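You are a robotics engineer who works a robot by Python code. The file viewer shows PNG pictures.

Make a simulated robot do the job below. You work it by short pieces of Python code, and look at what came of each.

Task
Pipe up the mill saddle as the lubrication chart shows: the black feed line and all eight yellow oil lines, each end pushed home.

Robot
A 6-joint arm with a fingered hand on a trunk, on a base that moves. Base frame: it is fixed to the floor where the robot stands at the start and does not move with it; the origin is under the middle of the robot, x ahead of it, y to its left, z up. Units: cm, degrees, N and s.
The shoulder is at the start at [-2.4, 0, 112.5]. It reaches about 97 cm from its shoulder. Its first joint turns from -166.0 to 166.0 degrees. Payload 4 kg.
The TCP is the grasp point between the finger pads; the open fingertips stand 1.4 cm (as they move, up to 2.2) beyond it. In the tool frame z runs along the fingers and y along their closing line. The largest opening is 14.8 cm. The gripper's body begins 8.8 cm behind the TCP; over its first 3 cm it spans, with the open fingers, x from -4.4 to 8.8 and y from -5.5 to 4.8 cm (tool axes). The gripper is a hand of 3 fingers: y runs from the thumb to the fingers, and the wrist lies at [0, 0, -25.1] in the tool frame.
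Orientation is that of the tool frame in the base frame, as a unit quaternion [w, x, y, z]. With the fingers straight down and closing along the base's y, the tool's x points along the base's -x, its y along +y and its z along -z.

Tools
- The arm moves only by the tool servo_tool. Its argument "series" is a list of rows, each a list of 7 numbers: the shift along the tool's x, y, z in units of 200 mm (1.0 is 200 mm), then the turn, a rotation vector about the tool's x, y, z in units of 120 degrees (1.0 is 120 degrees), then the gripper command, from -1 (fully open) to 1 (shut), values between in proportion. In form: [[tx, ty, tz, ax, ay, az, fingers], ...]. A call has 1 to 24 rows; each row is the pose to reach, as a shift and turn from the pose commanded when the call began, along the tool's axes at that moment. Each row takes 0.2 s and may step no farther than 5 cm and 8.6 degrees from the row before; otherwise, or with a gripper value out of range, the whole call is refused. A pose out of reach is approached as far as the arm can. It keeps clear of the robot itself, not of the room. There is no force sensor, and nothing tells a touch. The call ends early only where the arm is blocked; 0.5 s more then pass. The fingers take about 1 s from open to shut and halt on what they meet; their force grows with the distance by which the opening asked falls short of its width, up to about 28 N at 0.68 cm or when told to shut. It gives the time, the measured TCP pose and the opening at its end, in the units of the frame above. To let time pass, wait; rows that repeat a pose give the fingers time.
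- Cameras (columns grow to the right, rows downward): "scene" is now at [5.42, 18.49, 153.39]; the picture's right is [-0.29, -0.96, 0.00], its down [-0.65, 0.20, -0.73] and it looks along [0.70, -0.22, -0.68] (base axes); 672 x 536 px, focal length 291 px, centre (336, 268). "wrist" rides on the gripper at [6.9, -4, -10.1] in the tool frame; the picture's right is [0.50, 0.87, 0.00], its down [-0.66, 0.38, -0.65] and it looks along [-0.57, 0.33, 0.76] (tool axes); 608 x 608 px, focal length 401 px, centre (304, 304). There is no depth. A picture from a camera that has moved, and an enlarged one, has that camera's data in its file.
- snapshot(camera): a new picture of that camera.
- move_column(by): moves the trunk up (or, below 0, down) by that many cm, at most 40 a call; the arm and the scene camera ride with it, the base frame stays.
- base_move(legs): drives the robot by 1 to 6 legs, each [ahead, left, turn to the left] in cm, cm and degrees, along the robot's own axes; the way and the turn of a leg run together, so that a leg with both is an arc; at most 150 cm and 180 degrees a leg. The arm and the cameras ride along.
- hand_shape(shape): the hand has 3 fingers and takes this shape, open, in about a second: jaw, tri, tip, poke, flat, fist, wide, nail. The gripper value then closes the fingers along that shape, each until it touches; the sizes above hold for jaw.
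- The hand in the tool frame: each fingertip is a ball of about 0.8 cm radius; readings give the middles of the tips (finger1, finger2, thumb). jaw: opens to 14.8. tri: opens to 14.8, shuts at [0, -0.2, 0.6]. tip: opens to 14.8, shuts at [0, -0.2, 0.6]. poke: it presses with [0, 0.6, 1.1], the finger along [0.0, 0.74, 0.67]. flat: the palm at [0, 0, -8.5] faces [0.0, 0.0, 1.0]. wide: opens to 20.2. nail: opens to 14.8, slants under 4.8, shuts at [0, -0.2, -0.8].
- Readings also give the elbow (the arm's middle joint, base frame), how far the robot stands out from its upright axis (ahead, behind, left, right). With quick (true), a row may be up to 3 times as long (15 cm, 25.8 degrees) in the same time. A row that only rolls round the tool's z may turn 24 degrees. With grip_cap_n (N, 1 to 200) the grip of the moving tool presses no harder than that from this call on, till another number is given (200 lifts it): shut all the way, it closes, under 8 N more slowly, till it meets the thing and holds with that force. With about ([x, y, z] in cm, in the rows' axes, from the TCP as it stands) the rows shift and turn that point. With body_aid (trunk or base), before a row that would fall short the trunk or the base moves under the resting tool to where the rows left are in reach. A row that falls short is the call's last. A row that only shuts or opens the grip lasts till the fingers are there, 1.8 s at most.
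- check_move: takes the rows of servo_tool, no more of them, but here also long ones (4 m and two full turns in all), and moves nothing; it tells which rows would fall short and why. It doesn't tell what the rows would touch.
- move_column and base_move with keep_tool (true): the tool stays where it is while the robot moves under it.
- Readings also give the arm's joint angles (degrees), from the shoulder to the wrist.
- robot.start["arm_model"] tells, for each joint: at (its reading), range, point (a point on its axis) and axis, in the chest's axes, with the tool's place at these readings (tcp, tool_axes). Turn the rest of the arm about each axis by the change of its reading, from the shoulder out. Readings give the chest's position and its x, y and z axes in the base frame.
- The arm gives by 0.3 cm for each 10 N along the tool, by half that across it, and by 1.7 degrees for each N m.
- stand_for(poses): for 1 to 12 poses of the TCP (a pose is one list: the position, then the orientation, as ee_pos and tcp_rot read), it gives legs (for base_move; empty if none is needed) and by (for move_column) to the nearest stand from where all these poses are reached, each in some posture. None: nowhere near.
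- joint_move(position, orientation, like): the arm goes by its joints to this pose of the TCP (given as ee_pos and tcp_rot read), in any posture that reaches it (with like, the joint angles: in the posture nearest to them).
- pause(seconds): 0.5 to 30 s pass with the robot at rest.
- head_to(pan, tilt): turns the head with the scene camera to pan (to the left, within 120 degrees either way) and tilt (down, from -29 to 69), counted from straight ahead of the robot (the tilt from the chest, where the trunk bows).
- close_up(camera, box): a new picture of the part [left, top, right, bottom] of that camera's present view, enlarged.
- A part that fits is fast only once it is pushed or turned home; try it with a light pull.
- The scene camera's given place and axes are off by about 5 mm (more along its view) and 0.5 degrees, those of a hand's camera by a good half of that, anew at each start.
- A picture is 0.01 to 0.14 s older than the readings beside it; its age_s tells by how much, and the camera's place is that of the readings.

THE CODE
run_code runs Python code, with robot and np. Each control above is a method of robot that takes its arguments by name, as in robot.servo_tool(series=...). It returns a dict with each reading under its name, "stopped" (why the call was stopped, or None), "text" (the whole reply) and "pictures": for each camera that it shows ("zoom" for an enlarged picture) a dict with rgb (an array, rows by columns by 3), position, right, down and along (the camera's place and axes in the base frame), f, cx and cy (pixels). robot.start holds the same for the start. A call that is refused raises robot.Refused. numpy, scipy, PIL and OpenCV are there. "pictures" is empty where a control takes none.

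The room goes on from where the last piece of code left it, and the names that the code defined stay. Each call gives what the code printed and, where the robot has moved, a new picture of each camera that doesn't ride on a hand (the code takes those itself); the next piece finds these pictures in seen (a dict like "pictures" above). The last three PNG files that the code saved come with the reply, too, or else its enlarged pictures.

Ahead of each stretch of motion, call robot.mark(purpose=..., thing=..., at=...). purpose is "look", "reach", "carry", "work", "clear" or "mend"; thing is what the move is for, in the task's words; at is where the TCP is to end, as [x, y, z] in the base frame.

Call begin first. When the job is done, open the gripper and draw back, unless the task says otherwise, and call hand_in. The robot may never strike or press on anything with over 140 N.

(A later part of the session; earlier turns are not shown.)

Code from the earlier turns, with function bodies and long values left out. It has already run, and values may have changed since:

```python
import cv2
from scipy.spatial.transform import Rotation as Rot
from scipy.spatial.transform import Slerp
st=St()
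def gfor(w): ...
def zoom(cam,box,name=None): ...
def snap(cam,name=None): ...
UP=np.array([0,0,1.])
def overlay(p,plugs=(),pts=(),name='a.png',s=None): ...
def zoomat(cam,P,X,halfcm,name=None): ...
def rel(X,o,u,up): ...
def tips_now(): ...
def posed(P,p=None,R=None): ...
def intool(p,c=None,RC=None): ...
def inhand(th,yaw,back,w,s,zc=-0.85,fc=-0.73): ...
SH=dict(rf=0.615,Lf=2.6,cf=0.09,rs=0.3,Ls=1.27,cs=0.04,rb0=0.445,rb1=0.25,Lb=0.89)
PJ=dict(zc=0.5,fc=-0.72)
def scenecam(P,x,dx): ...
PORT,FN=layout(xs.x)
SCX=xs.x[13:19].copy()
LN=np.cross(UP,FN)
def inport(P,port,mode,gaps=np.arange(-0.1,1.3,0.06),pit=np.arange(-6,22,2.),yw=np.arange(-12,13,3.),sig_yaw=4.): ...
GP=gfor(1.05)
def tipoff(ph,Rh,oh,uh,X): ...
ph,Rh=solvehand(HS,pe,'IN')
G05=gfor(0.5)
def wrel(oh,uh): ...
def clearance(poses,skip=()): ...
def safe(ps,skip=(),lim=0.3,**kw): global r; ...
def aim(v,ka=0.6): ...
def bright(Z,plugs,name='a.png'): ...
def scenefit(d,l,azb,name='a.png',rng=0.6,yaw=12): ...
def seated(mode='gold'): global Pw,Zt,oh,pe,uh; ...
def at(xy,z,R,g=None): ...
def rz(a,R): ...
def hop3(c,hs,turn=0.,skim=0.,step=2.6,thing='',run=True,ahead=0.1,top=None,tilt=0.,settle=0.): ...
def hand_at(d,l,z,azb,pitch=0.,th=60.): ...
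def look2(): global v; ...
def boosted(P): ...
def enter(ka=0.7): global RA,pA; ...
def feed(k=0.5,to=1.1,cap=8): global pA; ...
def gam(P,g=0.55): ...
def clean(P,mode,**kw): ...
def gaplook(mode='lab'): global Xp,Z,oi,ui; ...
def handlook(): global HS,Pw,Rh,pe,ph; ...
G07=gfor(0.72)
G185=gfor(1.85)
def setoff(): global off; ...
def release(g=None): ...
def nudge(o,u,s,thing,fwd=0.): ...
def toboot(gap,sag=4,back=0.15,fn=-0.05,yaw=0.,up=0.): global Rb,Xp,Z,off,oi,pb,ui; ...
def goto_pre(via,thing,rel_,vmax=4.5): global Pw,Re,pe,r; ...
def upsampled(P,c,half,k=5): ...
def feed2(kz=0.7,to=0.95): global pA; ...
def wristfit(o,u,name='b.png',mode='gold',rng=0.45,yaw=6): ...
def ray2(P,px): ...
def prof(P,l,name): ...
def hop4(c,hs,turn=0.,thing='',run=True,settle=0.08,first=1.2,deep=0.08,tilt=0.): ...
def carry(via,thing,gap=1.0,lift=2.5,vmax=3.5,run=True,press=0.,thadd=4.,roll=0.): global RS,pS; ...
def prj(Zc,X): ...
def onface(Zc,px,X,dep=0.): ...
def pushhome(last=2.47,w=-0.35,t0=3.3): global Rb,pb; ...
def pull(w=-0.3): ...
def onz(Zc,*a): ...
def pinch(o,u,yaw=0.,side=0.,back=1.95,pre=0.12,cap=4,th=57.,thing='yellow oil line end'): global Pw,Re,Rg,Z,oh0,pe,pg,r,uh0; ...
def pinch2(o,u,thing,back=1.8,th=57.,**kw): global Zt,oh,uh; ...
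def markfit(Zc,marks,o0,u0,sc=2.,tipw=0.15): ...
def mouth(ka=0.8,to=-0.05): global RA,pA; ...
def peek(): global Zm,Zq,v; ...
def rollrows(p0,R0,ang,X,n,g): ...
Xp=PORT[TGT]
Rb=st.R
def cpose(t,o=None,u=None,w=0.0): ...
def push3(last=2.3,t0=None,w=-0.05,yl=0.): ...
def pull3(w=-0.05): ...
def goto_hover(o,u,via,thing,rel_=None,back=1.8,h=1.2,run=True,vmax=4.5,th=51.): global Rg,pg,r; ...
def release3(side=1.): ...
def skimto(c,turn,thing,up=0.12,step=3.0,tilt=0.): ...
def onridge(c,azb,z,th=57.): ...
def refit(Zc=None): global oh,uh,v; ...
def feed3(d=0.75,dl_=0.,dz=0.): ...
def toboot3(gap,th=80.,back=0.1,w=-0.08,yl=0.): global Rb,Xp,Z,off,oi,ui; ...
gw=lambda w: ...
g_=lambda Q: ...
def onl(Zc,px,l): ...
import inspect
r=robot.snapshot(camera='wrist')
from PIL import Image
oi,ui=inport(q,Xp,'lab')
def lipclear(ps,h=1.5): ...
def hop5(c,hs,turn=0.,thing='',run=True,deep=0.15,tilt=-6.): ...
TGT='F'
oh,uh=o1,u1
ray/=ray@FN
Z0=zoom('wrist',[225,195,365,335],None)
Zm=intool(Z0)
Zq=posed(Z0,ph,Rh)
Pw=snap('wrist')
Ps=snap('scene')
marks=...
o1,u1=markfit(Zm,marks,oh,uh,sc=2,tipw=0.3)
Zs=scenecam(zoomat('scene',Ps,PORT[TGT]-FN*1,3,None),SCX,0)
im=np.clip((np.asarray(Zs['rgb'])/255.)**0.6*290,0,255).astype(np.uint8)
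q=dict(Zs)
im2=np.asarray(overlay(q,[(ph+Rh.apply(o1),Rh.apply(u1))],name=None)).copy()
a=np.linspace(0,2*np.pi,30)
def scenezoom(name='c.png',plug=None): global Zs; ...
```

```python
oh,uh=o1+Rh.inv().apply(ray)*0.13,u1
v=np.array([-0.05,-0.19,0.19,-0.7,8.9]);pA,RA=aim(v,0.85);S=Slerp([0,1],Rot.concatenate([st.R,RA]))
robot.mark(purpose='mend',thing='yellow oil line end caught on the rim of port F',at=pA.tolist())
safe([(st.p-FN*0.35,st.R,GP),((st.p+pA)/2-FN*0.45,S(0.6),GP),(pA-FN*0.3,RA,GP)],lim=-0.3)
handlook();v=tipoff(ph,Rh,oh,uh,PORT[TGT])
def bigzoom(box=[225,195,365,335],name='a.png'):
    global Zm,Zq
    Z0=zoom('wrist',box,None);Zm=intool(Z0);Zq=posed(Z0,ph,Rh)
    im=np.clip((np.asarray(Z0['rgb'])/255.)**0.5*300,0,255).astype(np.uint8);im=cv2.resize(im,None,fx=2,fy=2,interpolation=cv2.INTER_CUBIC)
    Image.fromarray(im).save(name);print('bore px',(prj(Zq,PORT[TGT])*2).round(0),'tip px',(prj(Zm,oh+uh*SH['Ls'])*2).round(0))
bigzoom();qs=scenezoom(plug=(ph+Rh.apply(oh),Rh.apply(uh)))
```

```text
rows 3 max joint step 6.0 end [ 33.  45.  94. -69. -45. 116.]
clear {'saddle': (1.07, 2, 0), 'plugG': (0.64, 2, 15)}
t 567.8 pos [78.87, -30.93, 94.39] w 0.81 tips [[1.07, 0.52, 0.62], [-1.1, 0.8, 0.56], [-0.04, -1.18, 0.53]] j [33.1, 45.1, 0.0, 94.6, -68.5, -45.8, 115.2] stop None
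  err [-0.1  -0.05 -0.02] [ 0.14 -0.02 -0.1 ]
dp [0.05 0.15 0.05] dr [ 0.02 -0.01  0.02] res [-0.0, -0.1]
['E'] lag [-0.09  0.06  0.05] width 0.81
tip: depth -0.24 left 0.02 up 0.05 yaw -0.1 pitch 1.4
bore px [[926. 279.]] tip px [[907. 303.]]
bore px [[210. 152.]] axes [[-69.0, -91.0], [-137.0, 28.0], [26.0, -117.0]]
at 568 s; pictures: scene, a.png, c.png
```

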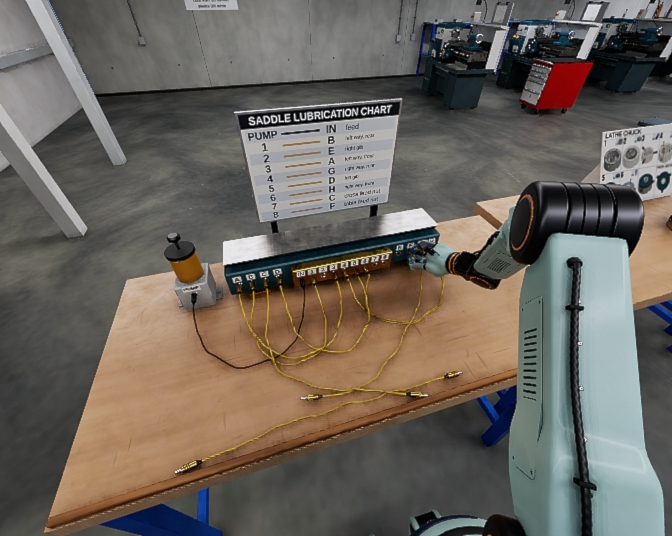

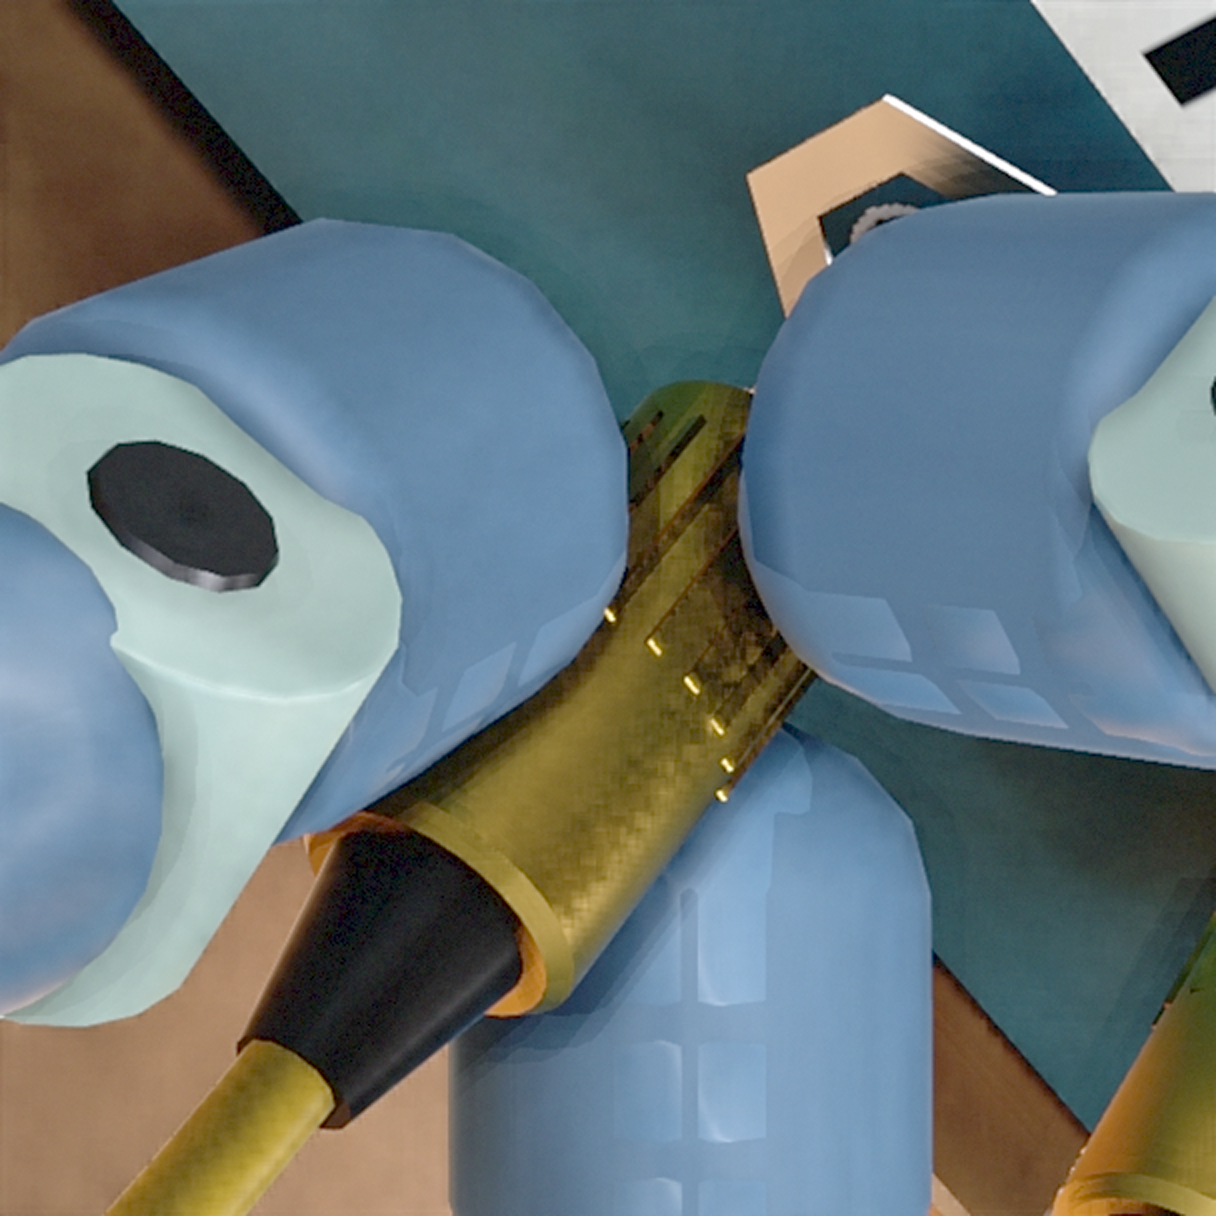

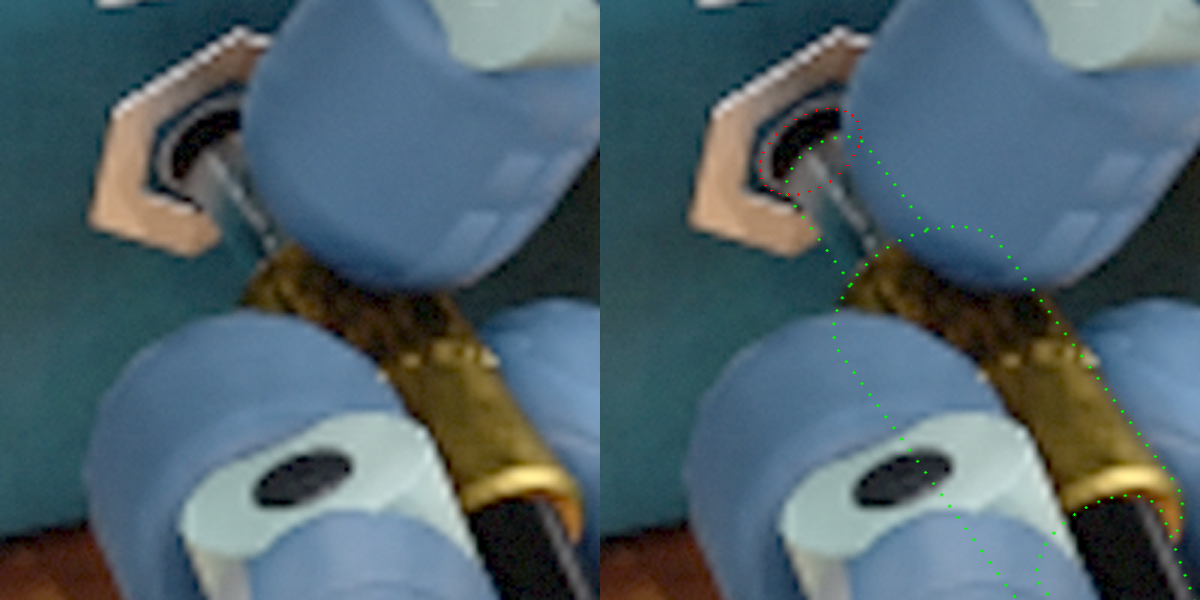

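```python
robot.mark(purpose='work',thing='yellow oil line end into port F',at=(st.p+FN*0.9).tolist())
feed3(0.9);qs=scenezoom(plug=(oi,ui))
```

```text
rows 4 max joint step 0.7 end [ 32.  46.  92. -69. -45. 117.]
clear {'saddle': (0.25, 3, 0), 'plugG': (0.22, 3, 15), 'table': (2.25, 3, 0), 'plugH': (2.97, 3, 19)}
t 569.1 pos [79.86, -31.16, 94.48] w 0.77 tips [[1.06, 0.53, 0.58], [-1.26, 0.62, 0.74], [-0.04, -1.18, 0.53]] j [32.7, 45.8, 0.0, 92.7, -69.0, -45.0, 116.6] stop None
  err [-0.01 -0.17  0.07] [ 0.2  -0.02 -0.2 ]
dp [0.01 0.14 0.01] dr [ 0.01 -0.    0.02] res [-0.0, -0.1]
['E'] lag [-0.08 -0.07  0.1 ] width 0.77
gap 1.05 sag 2.3 yaw 1.3 {'n': 181, 'good': 44, 'rms': 0.005854738666960244} 0.239
tips [[0.05, -0.19, 1.51], [-0.85, -0.98, -0.46], [-0.93, 1.02, 0.34]]
bore px [[212. 151.]] axes [[-69.0, -91.0], [-137.0, 28.0], [26.0, -117.0]]
at 569 s; pictures: scene, a.png, c.png
```

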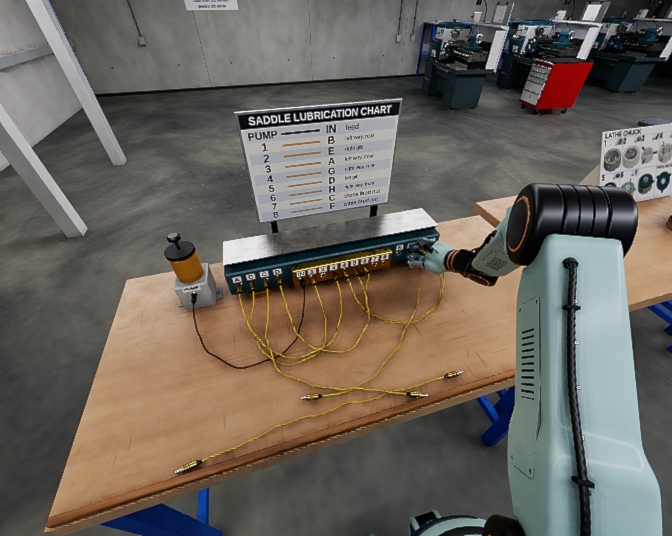

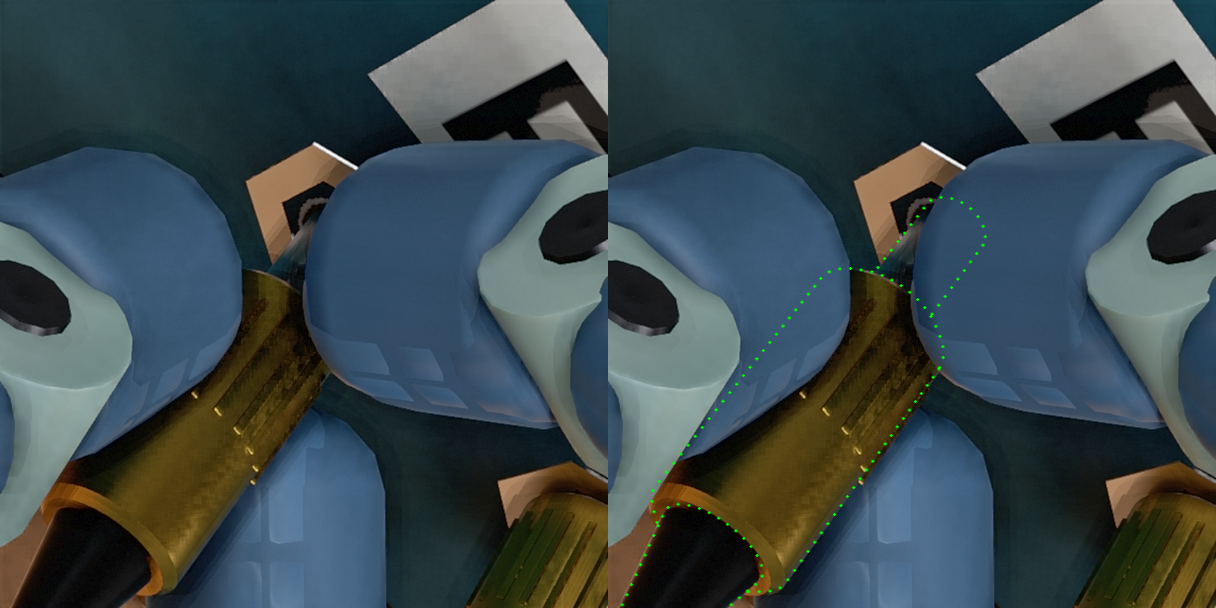

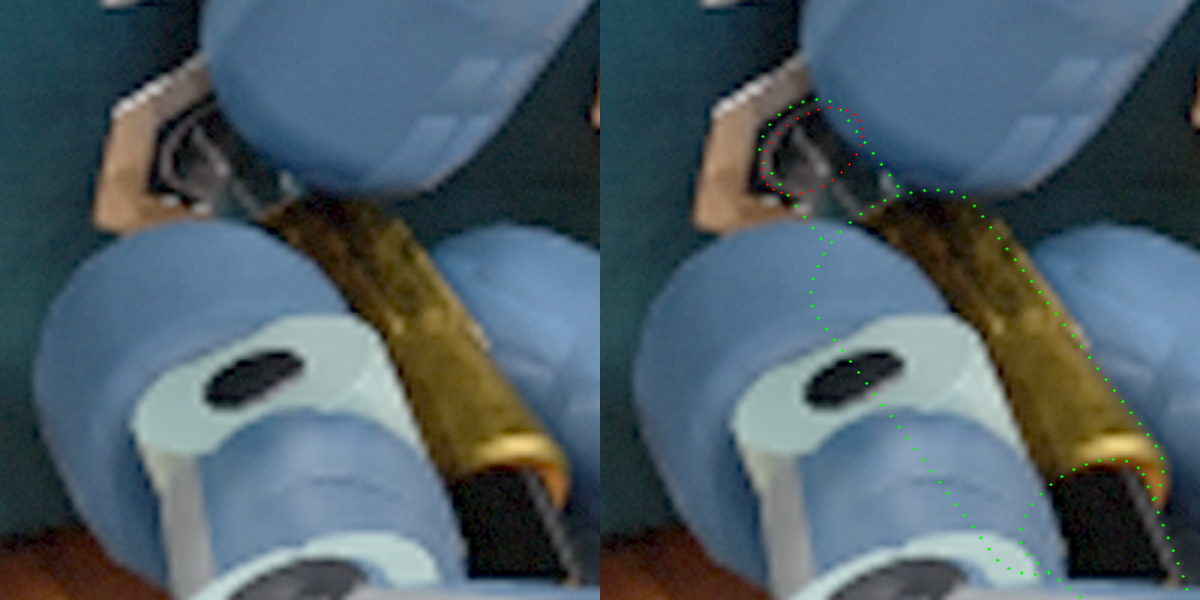

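```python
bigzoom([225,200,365,340])
Z1=zoom('wrist',[280,200,381,301],None);im=np.clip((np.asarray(Z1['rgb'])/255.)**0.45*330,0,255).astype(np.uint8)
Image.fromarray(cv2.resize(im[120:360,60:300],None,fx=4,fy=4,interpolation=cv2.INTER_CUBIC)).save('b.png');print(tips_now().round(2));print(r['text'][:400])
```

```text
bore px [[804. 343.]] tip px [[907. 260.]]
[[ 1.14  0.51  0.6 ]
 [-1.16  0.58  0.71]
 [ 0.13 -1.15  0.6 ]]
t: 569.1
ee_pos: [79.86, -31.16, 94.48]
tcp_rot: [0.03, 0.848, 0.145, 0.509]
width: 0.77
shape: jaw
fingertips: [[1.06, 0.53, 0.58], [-1.26, 0.62, 0.74], [-0.04, -1.18, 0.53]]
joint angles: [32.7, 45.8, 0.0, 92.7, -69.0, -45.0, 116.6]
elbow: [41.31, -17.43, 132.44]
joints allow a turn about the tool's z of: [50.0, -290.0]
trunk travel left (down, up): [-27.5, 4.2]
robot x, y, heading: [18.34, 1.29
at 569 s; pictures: scene, a.png, b.png
```

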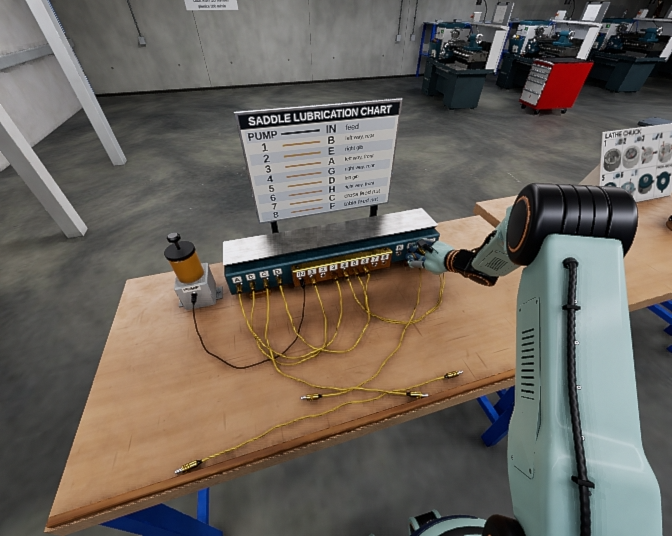

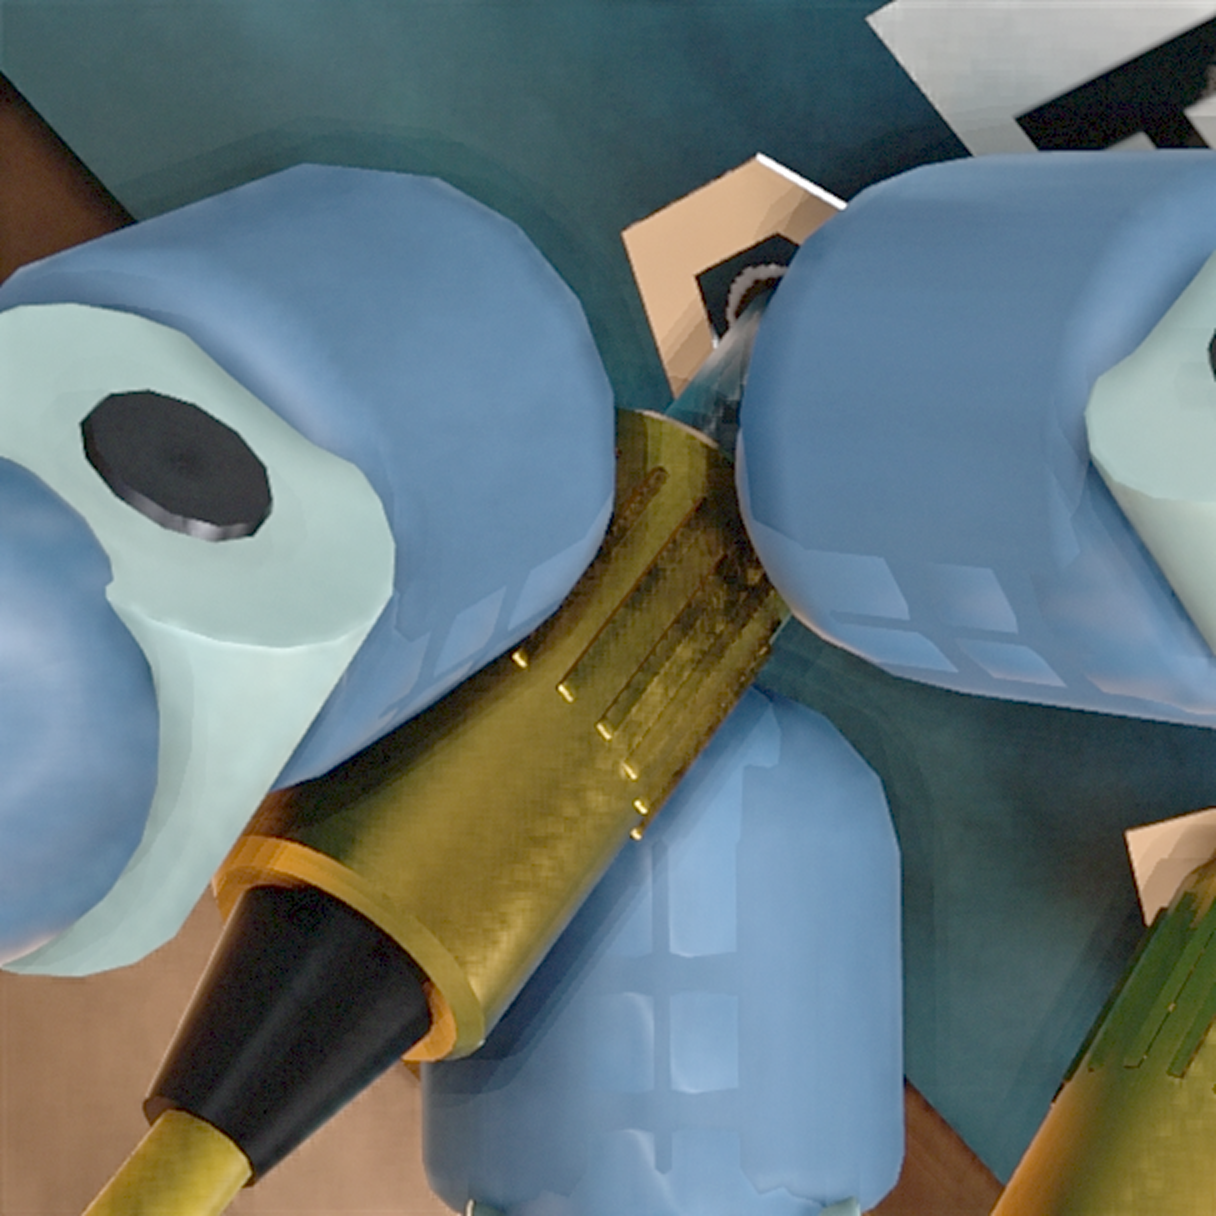

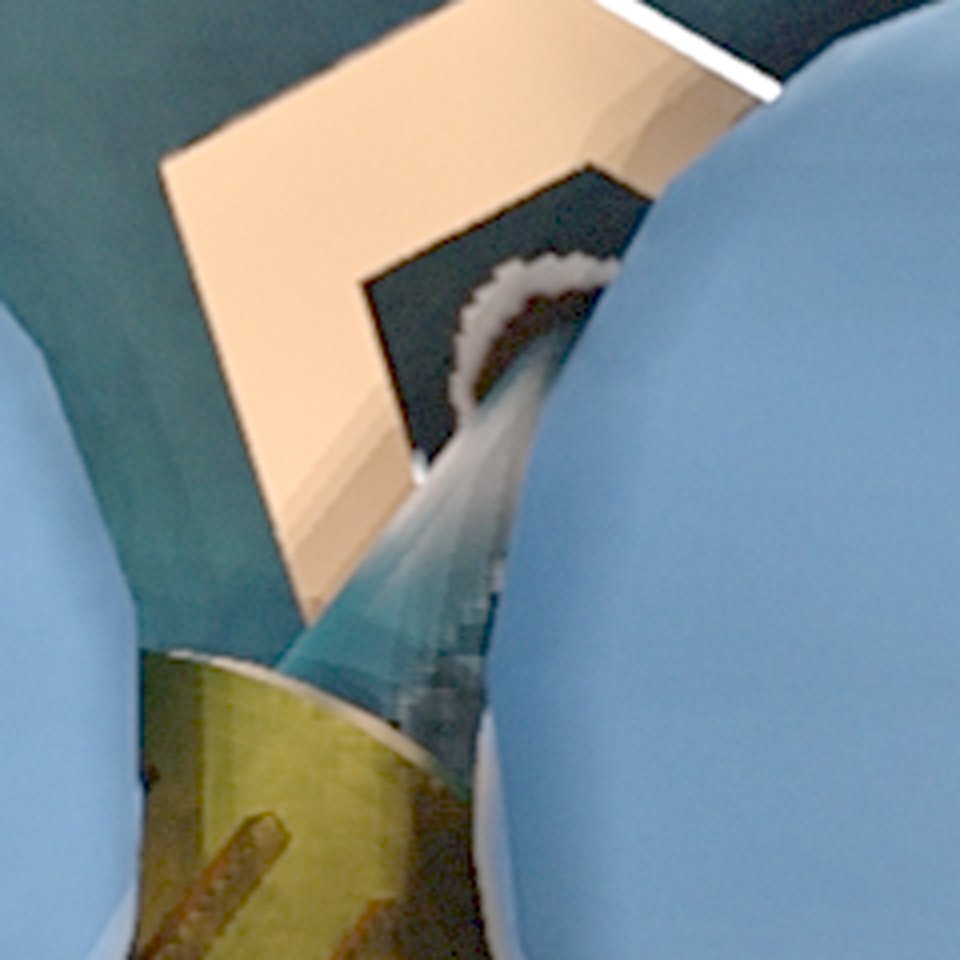

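```python
marks={0:[(667,410),(690,380),(715,346),(742,316),(768,291)],
1:[(622,408),(655,412),(690,426),(720,448),(213,885),(220,915),(415,1061),(455,1058),(483,1042),(540,965),(610,872),(232,843)],
2:[(144,1108),(180,1030),(226,925),(254,1184),(320,1128),(395,1062)]}
o0,u0=inhand(58,5,0.95,-0.3,0,**PJ)
o1,u1=markfit(Zm,marks,o0,u0,sc=2,tipw=0.3);v=tipoff(ph,Rh,o1,u1,PORT[TGT]);wrel(o1,u1)
bright(Zm,[(o1,u1)]);qs=scenezoom(plug=(ph+Rh.apply(o1),Rh.apply(u1)))
```

```text
[57.19  3.82  1.01 -0.19 -0.06] [0.3, 0.4, 0.8, -0.1, -1.8, 0.2, 0.7, 0.2, -1.0, 0.5, 0.5, 0.1, -0.1, 0.1, 0.5, 1.2, -2.5, -0.1, -0.7, -0.0, -0.5, -0.6, -1.3, 0.6, -0.2, -0.8]
tip: depth 0.13 left 0.02 up 0.10 yaw 1.0 pitch 2.0
tips rel plug [[0.13, 0.08, 1.41], [-0.76, -1.12, -0.35], [-0.85, 1.01, 0.01]]
bore px [[212. 151.]] axes [[-69.0, -91.0], [-137.0, 28.0], [26.0, -117.0]]
at 569 s; pictures: scene, a.png, c.png
```

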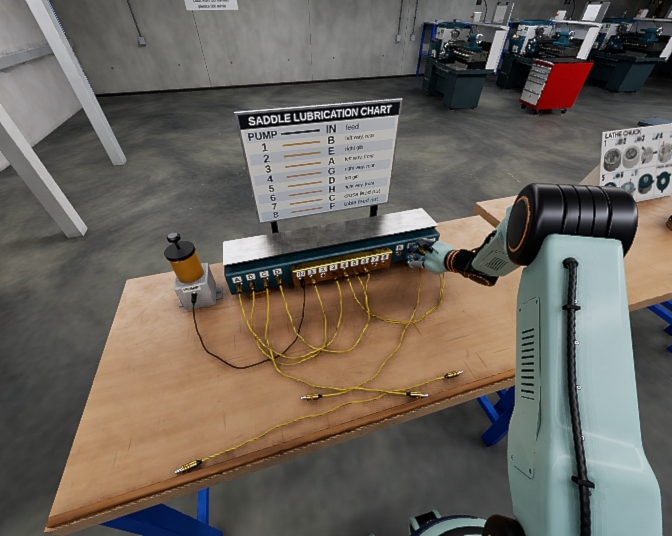

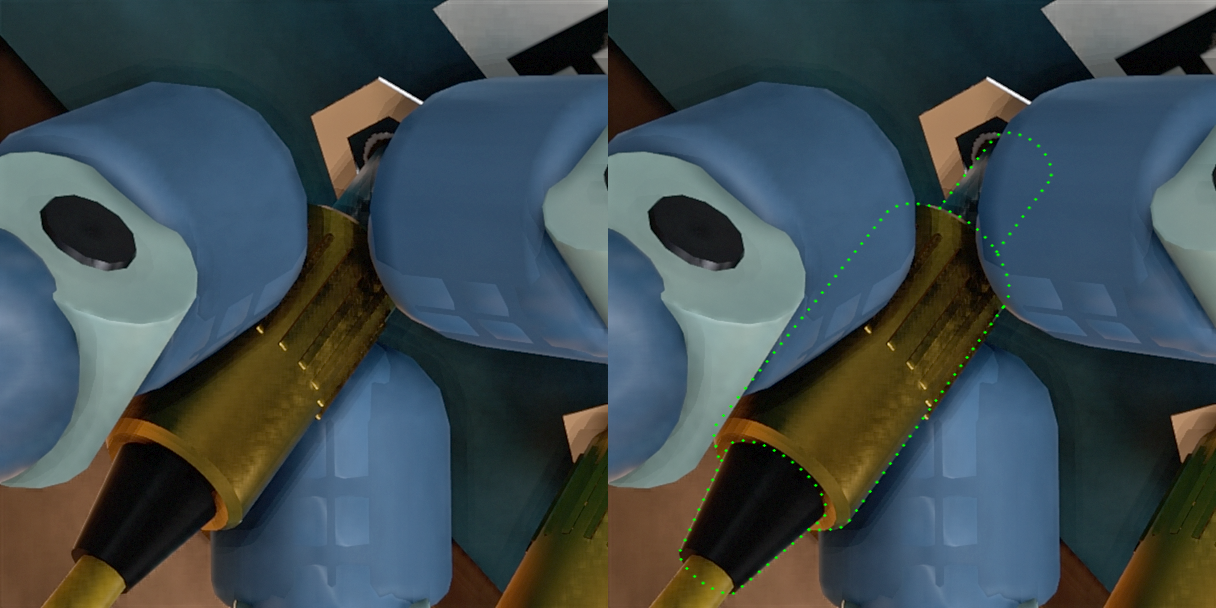

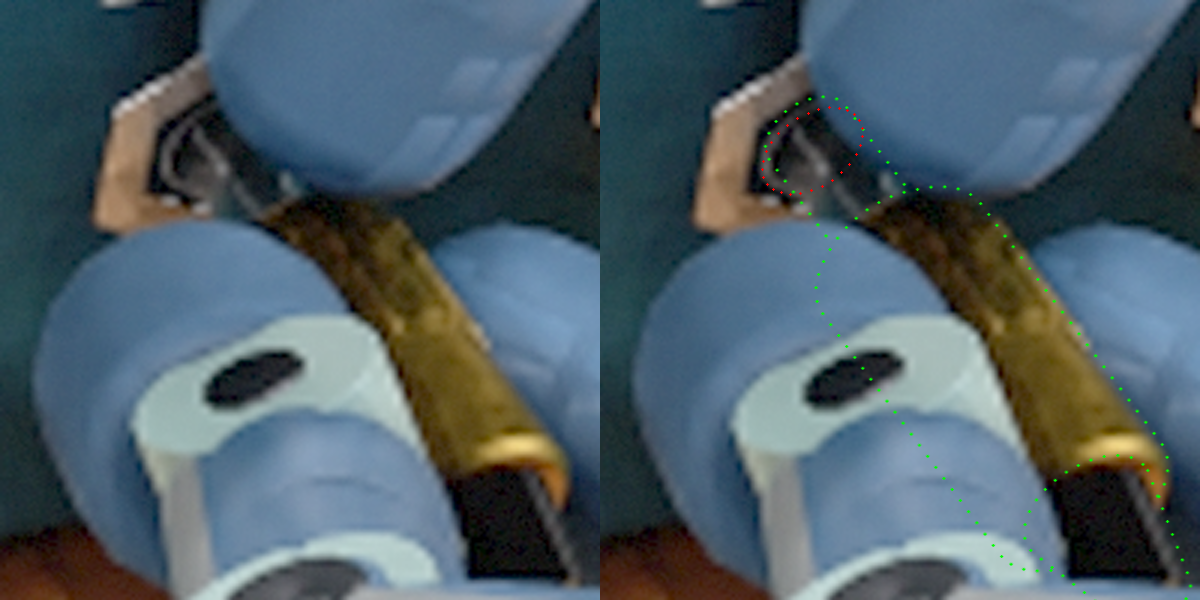

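```python
t=tips_now();piv=(t[1]+t[2])/2;pw=st.p+st.R.apply(piv);axw=st.R.apply((t[2]-t[1])/np.linalg.norm(t[2]-t[1]));print(axw@np.c_[FN,LN,UP])
def tiltrow(a,sh,g,roll=0.):
    R=Rot.from_rotvec(FN*roll,degrees=True)*Rot.from_rotvec(-axw*a,degrees=True)*st.R
    return pw+sh-R.apply(piv),R,g
for a in (0,10,16,20):
    p,R,g=tiltrow(a,FN*0.18+LN*0.08-UP*0.05,G07);print(a,rel(p+R.apply(t)+(ph-st.p),PORT[TGT],FN,UP).round(2).tolist(),end=' ');clearance([(p,R,g)]);clearance([(p+FN*0.4,R,g)])
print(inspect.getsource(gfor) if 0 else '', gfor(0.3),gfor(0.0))
```

```text
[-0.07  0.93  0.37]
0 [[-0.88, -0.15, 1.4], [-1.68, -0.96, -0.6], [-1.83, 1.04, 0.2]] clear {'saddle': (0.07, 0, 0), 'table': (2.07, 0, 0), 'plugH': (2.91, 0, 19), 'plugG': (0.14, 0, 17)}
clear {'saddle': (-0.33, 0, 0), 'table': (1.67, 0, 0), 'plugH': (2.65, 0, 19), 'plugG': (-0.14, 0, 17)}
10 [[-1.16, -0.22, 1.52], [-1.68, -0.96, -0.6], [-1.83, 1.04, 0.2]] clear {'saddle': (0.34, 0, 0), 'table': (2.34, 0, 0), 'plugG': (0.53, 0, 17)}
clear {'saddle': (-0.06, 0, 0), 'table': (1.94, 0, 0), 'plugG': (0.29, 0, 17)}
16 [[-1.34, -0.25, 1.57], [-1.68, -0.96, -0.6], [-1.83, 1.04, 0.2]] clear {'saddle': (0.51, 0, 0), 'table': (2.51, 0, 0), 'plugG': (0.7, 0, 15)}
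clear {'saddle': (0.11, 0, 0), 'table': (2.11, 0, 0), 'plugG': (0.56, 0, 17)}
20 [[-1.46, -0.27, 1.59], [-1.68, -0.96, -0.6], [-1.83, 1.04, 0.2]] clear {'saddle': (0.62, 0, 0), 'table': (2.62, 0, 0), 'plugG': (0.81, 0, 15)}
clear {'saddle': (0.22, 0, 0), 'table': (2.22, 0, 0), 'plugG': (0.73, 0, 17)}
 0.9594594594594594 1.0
at 569 s; pictures: scene
```

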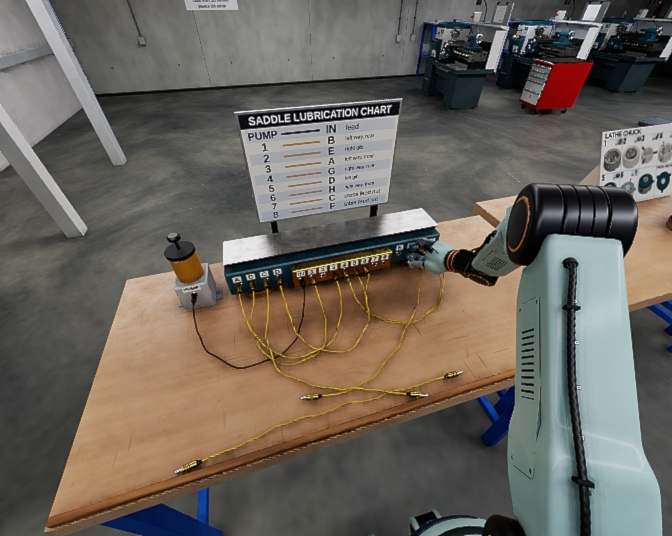

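```python
G03=gfor(0.3);sh=FN*0.2+LN*0.08-UP*0.04
ps=[tiltrow(18*f,sh*f**0.7,G07) for f in (0.25,0.62,0.9,1.0)];ps+=[(ps[-1][0],ps[-1][1],G03)]*2
robot.mark(purpose='work',thing='yellow oil line end into port F',at=ps[-1][0].tolist());safe(ps,lim=-0.3,grip_cap_n=8);RA=st.R
handlook();gaplook();qs=scenezoom(plug=(oi,ui))
```

```text
rows 6 max joint step 10.0 end [ 31.  51.  99. -43. -62.  94.]
clear {'saddle': (0.29, 0, 0), 'table': (2.29, 0, 0), 'plugG': (0.35, 0, 17)}
t 571.0 pos [79.81, -30.96, 94.29] w 0.76 tips [[0.78, 0.46, 0.49], [-0.92, 0.7, 0.48], [-0.04, -1.18, 0.53]] j [31.4, 50.9, 0.0, 98.7, -43.0, -62.1, 94.2] stop None
  err [-0.03 -0.08  0.04] [-0.28 -0.13 -0.15]
dp [0.07 0.16 0.08] dr [ 0.02 -0.02  0.  ] res [-0.0, -0.1]
['E'] lag [0.11 0.03 0.1 ] width 0.76
gap 0.83 sag 2.0 yaw -3.2 {'n': 170, 'good': 32, 'rms': 0.007820955020360775} 0.252
tips [[-0.48, -0.27, 1.29], [-0.7, -1.01, -0.2], [-0.87, 1.09, 0.21]]
bore px [[213. 151.]] axes [[-69.0, -91.0], [-137.0, 28.0], [26.0, -117.0]]
at 571 s; pictures: scene, a.png, c.png
```

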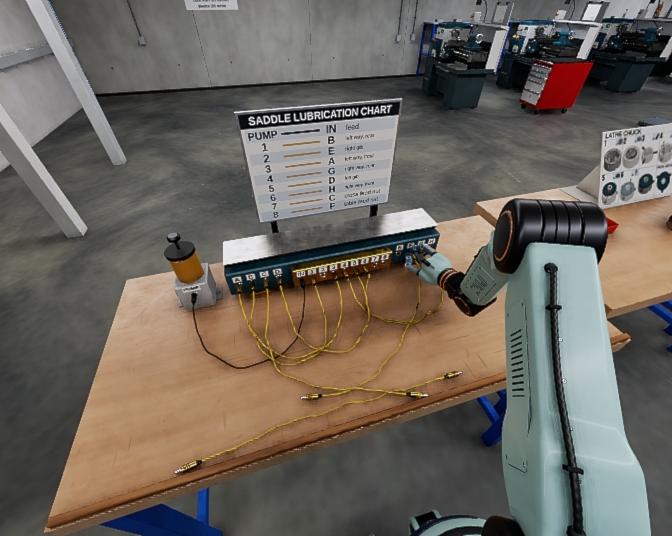

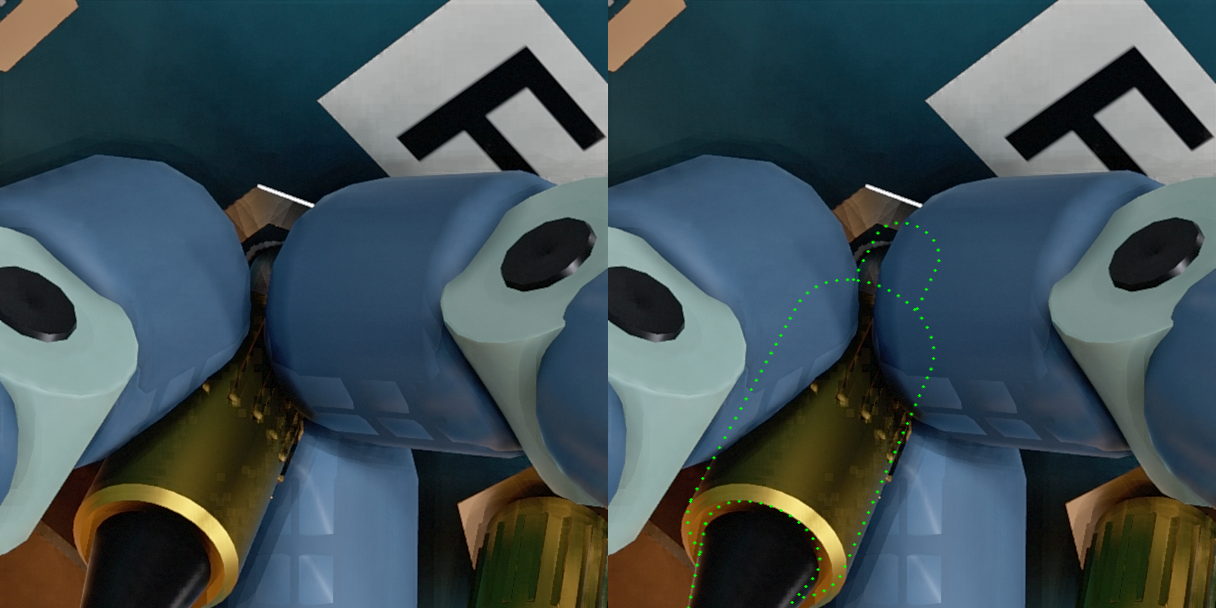

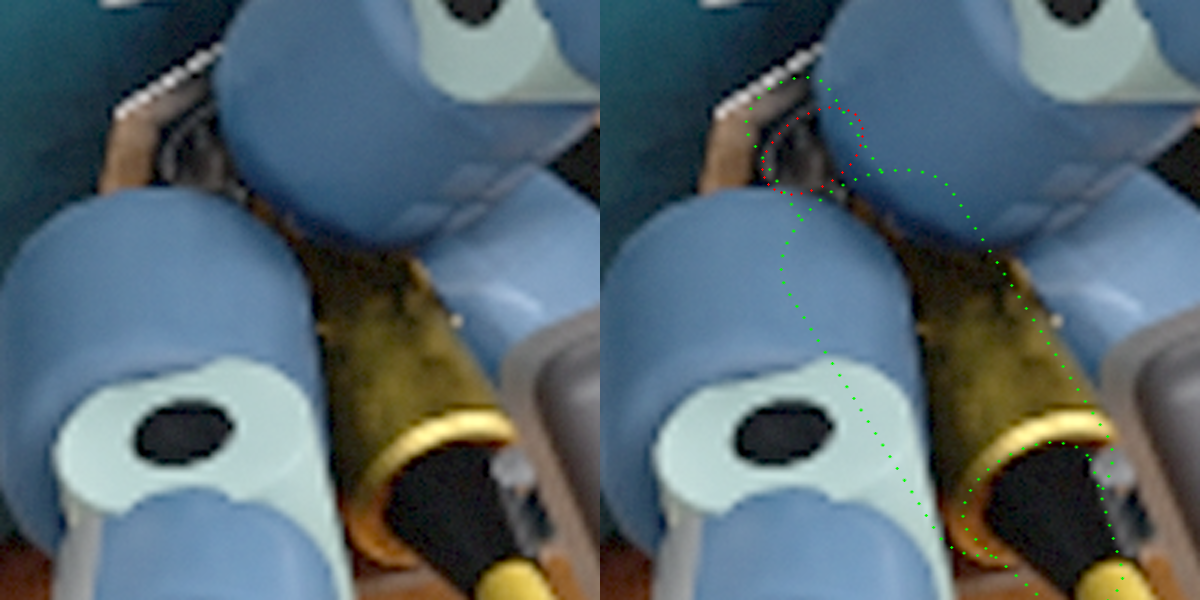

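```python
p0=st.p.copy();safe([(p0+FN*0.18-LN*0.05,RA,G03),(p0+FN*0.36-LN*0.08,RA,G03)],lim=-0.3);handlook();gaplook();qs=scenezoom(plug=(oi,ui))
```

```text
rows 2 max joint step 0.4 end [ 31.  51.  98. -43. -62.  95.]
clear {'saddle': (0.23, 1, 0), 'table': (2.23, 1, 0), 'plugG': (0.59, 1, 17)}
t 571.9 pos [80.03, -31.03, 94.38] w 0.78 tips [[0.7, 0.5, 0.34], [-0.77, 0.68, 0.51], [-0.04, -1.18, 0.53]] j [31.3, 51.0, 0.0, 98.2, -43.1, -61.8, 94.5] stop None
  err [-0.15 -0.03  0.13] [-0.17 -0.1   0.08]
dp [0.03 0.15 0.02] dr [ 0.01 -0.    0.01] res [-0.0, -0.1]
['E'] lag [-0.12  0.07  0.13] width 0.78
gap 1.21 sag -4.4 yaw -4.9 {'n': 164, 'good': 32, 'rms': 0.005121692982358707} 0.28
tips [[-0.14, -0.32, 1.19], [-0.08, -1.05, -0.21], [-0.35, 1.05, 0.07]]
bore px [[213. 152.]] axes [[-69.0, -91.0], [-137.0, 28.0], [26.0, -117.0]]
at 572 s; pictures: scene, a.png, c.png
```

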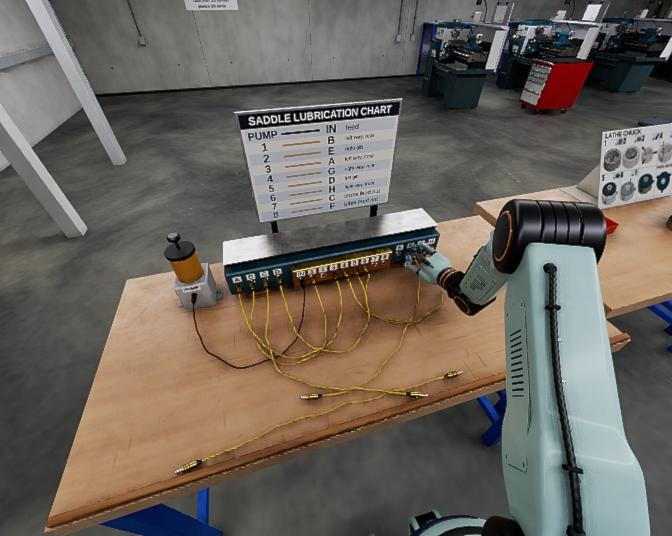

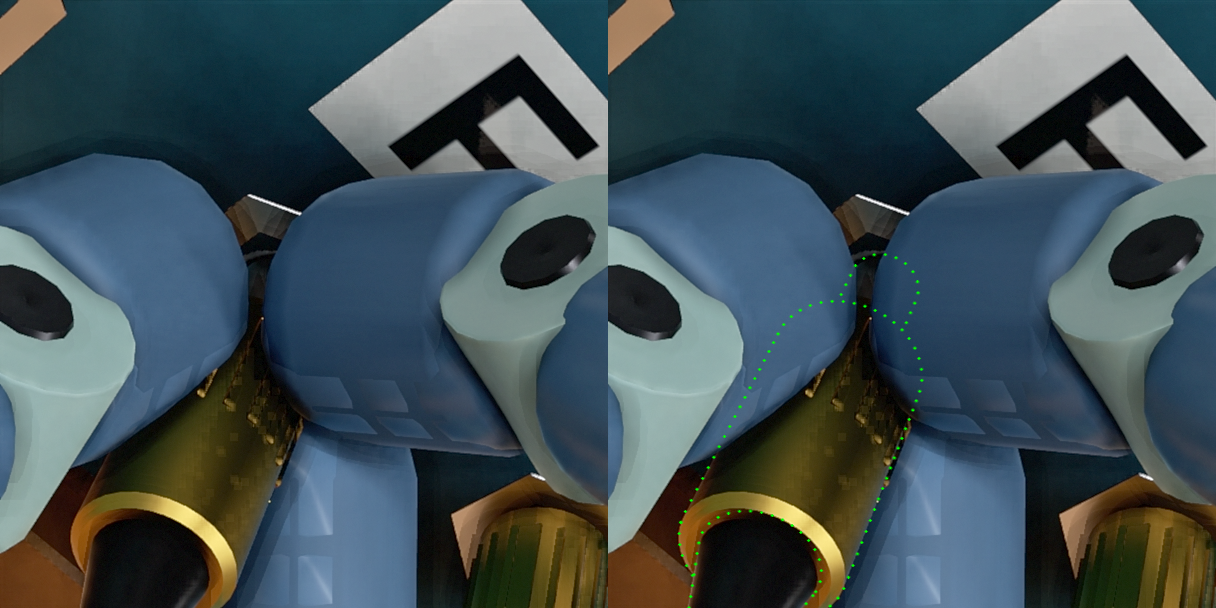

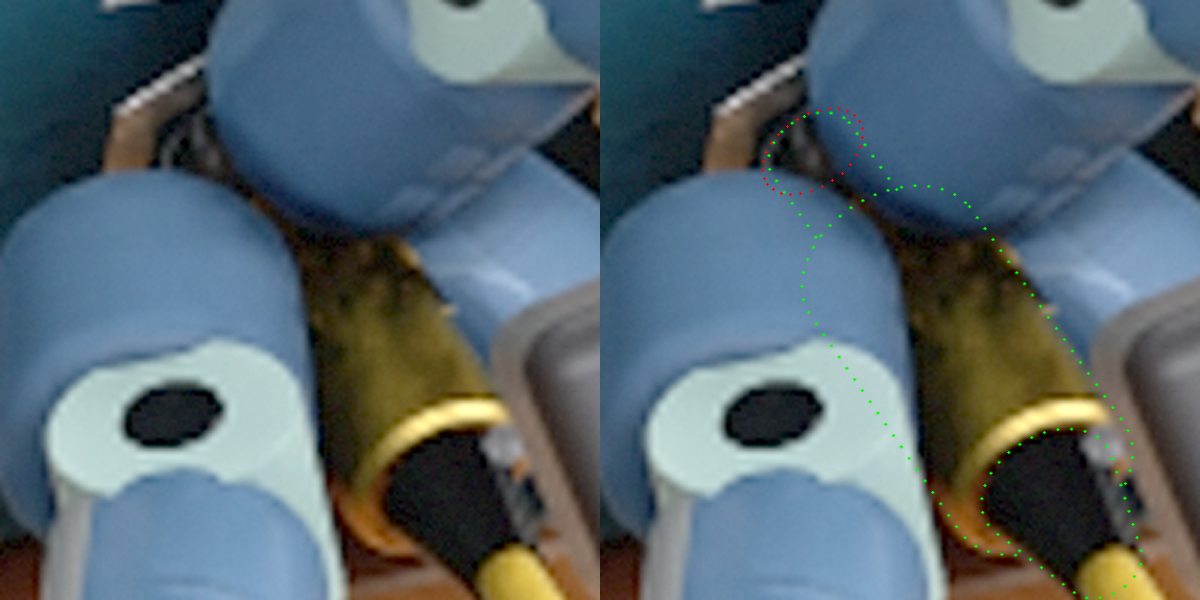

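```python
toboot3(0.85);qs=scenezoom(plug=(oi,ui))
```

```text
rows 3 max joint step 3.9 end [ 32.  51. 104. -39. -69.  90.]
clear {'saddle': (0.15, 0, 0), 'table': (2.15, 0, 0), 'plugG': (0.55, 0, 14)}
t 573.0 pos [77.27, -30.58, 93.6] w 1.89 tips [[1.44, 0.82, 0.61], [-1.62, 0.93, 0.58], [0.01, -1.85, 0.57]] j [32.1, 51.5, 0.0, 104.0, -38.9, -69.2, 89.1] stop None
  err [-0.01 -0.03 -0.18] [-0.23 -0.06 -0.51]
dp [0.02 0.14 0.01] dr [ 0.   -0.    0.04] res [-0.0, -0.0]
['E'] lag [-0.    0.09 -0.03] width 1.89
gap 0.99 sag 5.3 yaw -3.2 {'n': 162, 'good': 84, 'rms': 0.0059987516616262625} 0.551
[[-3.77, -0.32, 1.53], [-4.16, -1.18, -1.37], [-4.35, 1.82, -0.57]] [[-4.2   0.05 -0.18]]
bore px [[210. 151.]] axes [[-69.0, -91.0], [-137.0, 28.0], [26.0, -117.0]]
at 573 s; pictures: scene, a.png, c.png
```

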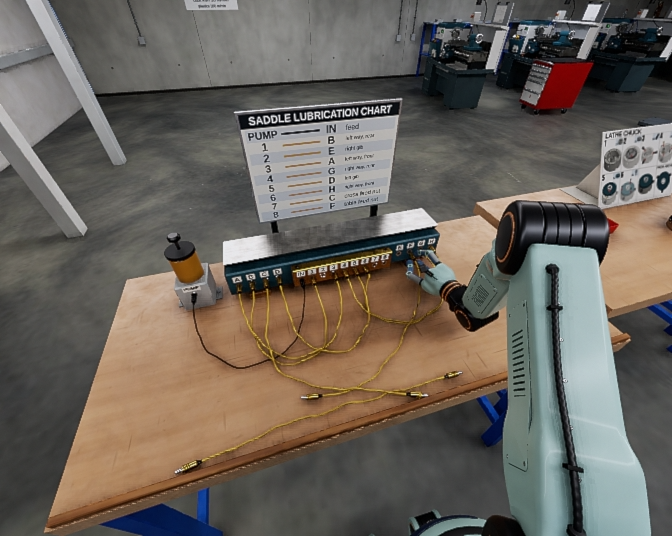

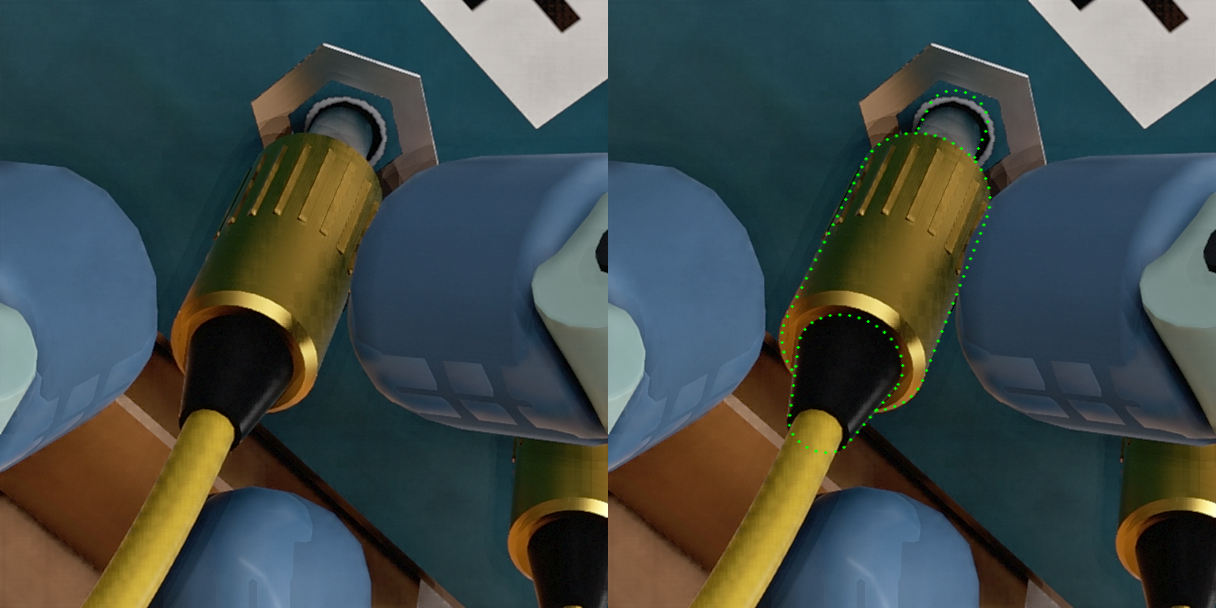

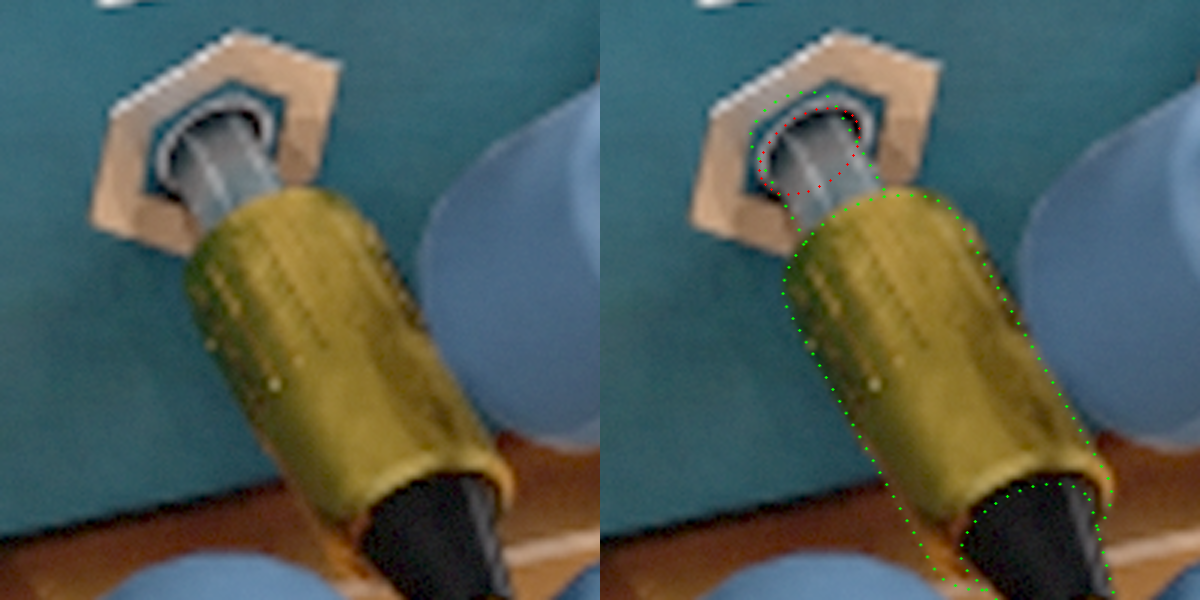

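```python
robot.mark(purpose='work',thing='yellow oil line end in port F (level it and push home)',at=cpose(1.85,w=0).tolist())
cp=lambda t,l,w:cpose(t,w=w)+LN*l
safe([(cp(4.58,0.2,-0.33),Rb,G185),(cp(4.58,0.2,-0.33),Rb,G05),(cp(4.55,0.2,-0.33),Rb,G05),(cp(4.42,0.08,-0.15),Rb,G05),(cp(4.2,0.0,0.0),Rb,G05)],grip_cap_n=6,lim=-0.5)
handlook();Z=posed(zoom('wrist',[245,175,385,315],None),ph,Rh);q=gam(Z);q['keepfm']=True;oi,ui=inport(q,Xp,'lab');bright(Z,[(oi,ui)])
print(rel(ph+Rh.apply(tips_now()),Xp,FN,UP).round(2).tolist());qs=scenezoom(plug=(oi,ui))
```

```text
rows 5 max joint step 0.5 end [ 32.  51. 104. -39. -69.  90.]
clear {'plugG': (1.95, 4, 13)}
t 574.7 pos [77.07, -30.61, 94.14] w 0.56 tips [[0.73, 0.38, 0.41], [-1.06, 0.47, 0.6], [-0.08, -1.07, 0.65]] j [32.2, 51.0, 0.0, 104.4, -39.1, -69.2, 89.2] stop None
  err [-0.21 -0.05  0.19] [-0.21 -0.03 -0.35]
dp [0.03 0.16 0.04] dr [ 0.01 -0.01  0.04] res [-0.0, -0.1]
['E'] lag [-0.14  0.13  0.24] width 0.56
gap 0.30 sag 0.2 yaw 0.3 {'n': 157, 'good': 26, 'rms': 0.007134843099711561} 0.169
[[-3.81, -0.28, 1.49], [-4.27, -0.64, -0.41], [-4.4, 1.16, -0.01]]
bore px [[213. 152.]] axes [[-69.0, -91.0], [-137.0, 28.0], [26.0, -117.0]]
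at 575 s; pictures: scene, a.png, c.png
```

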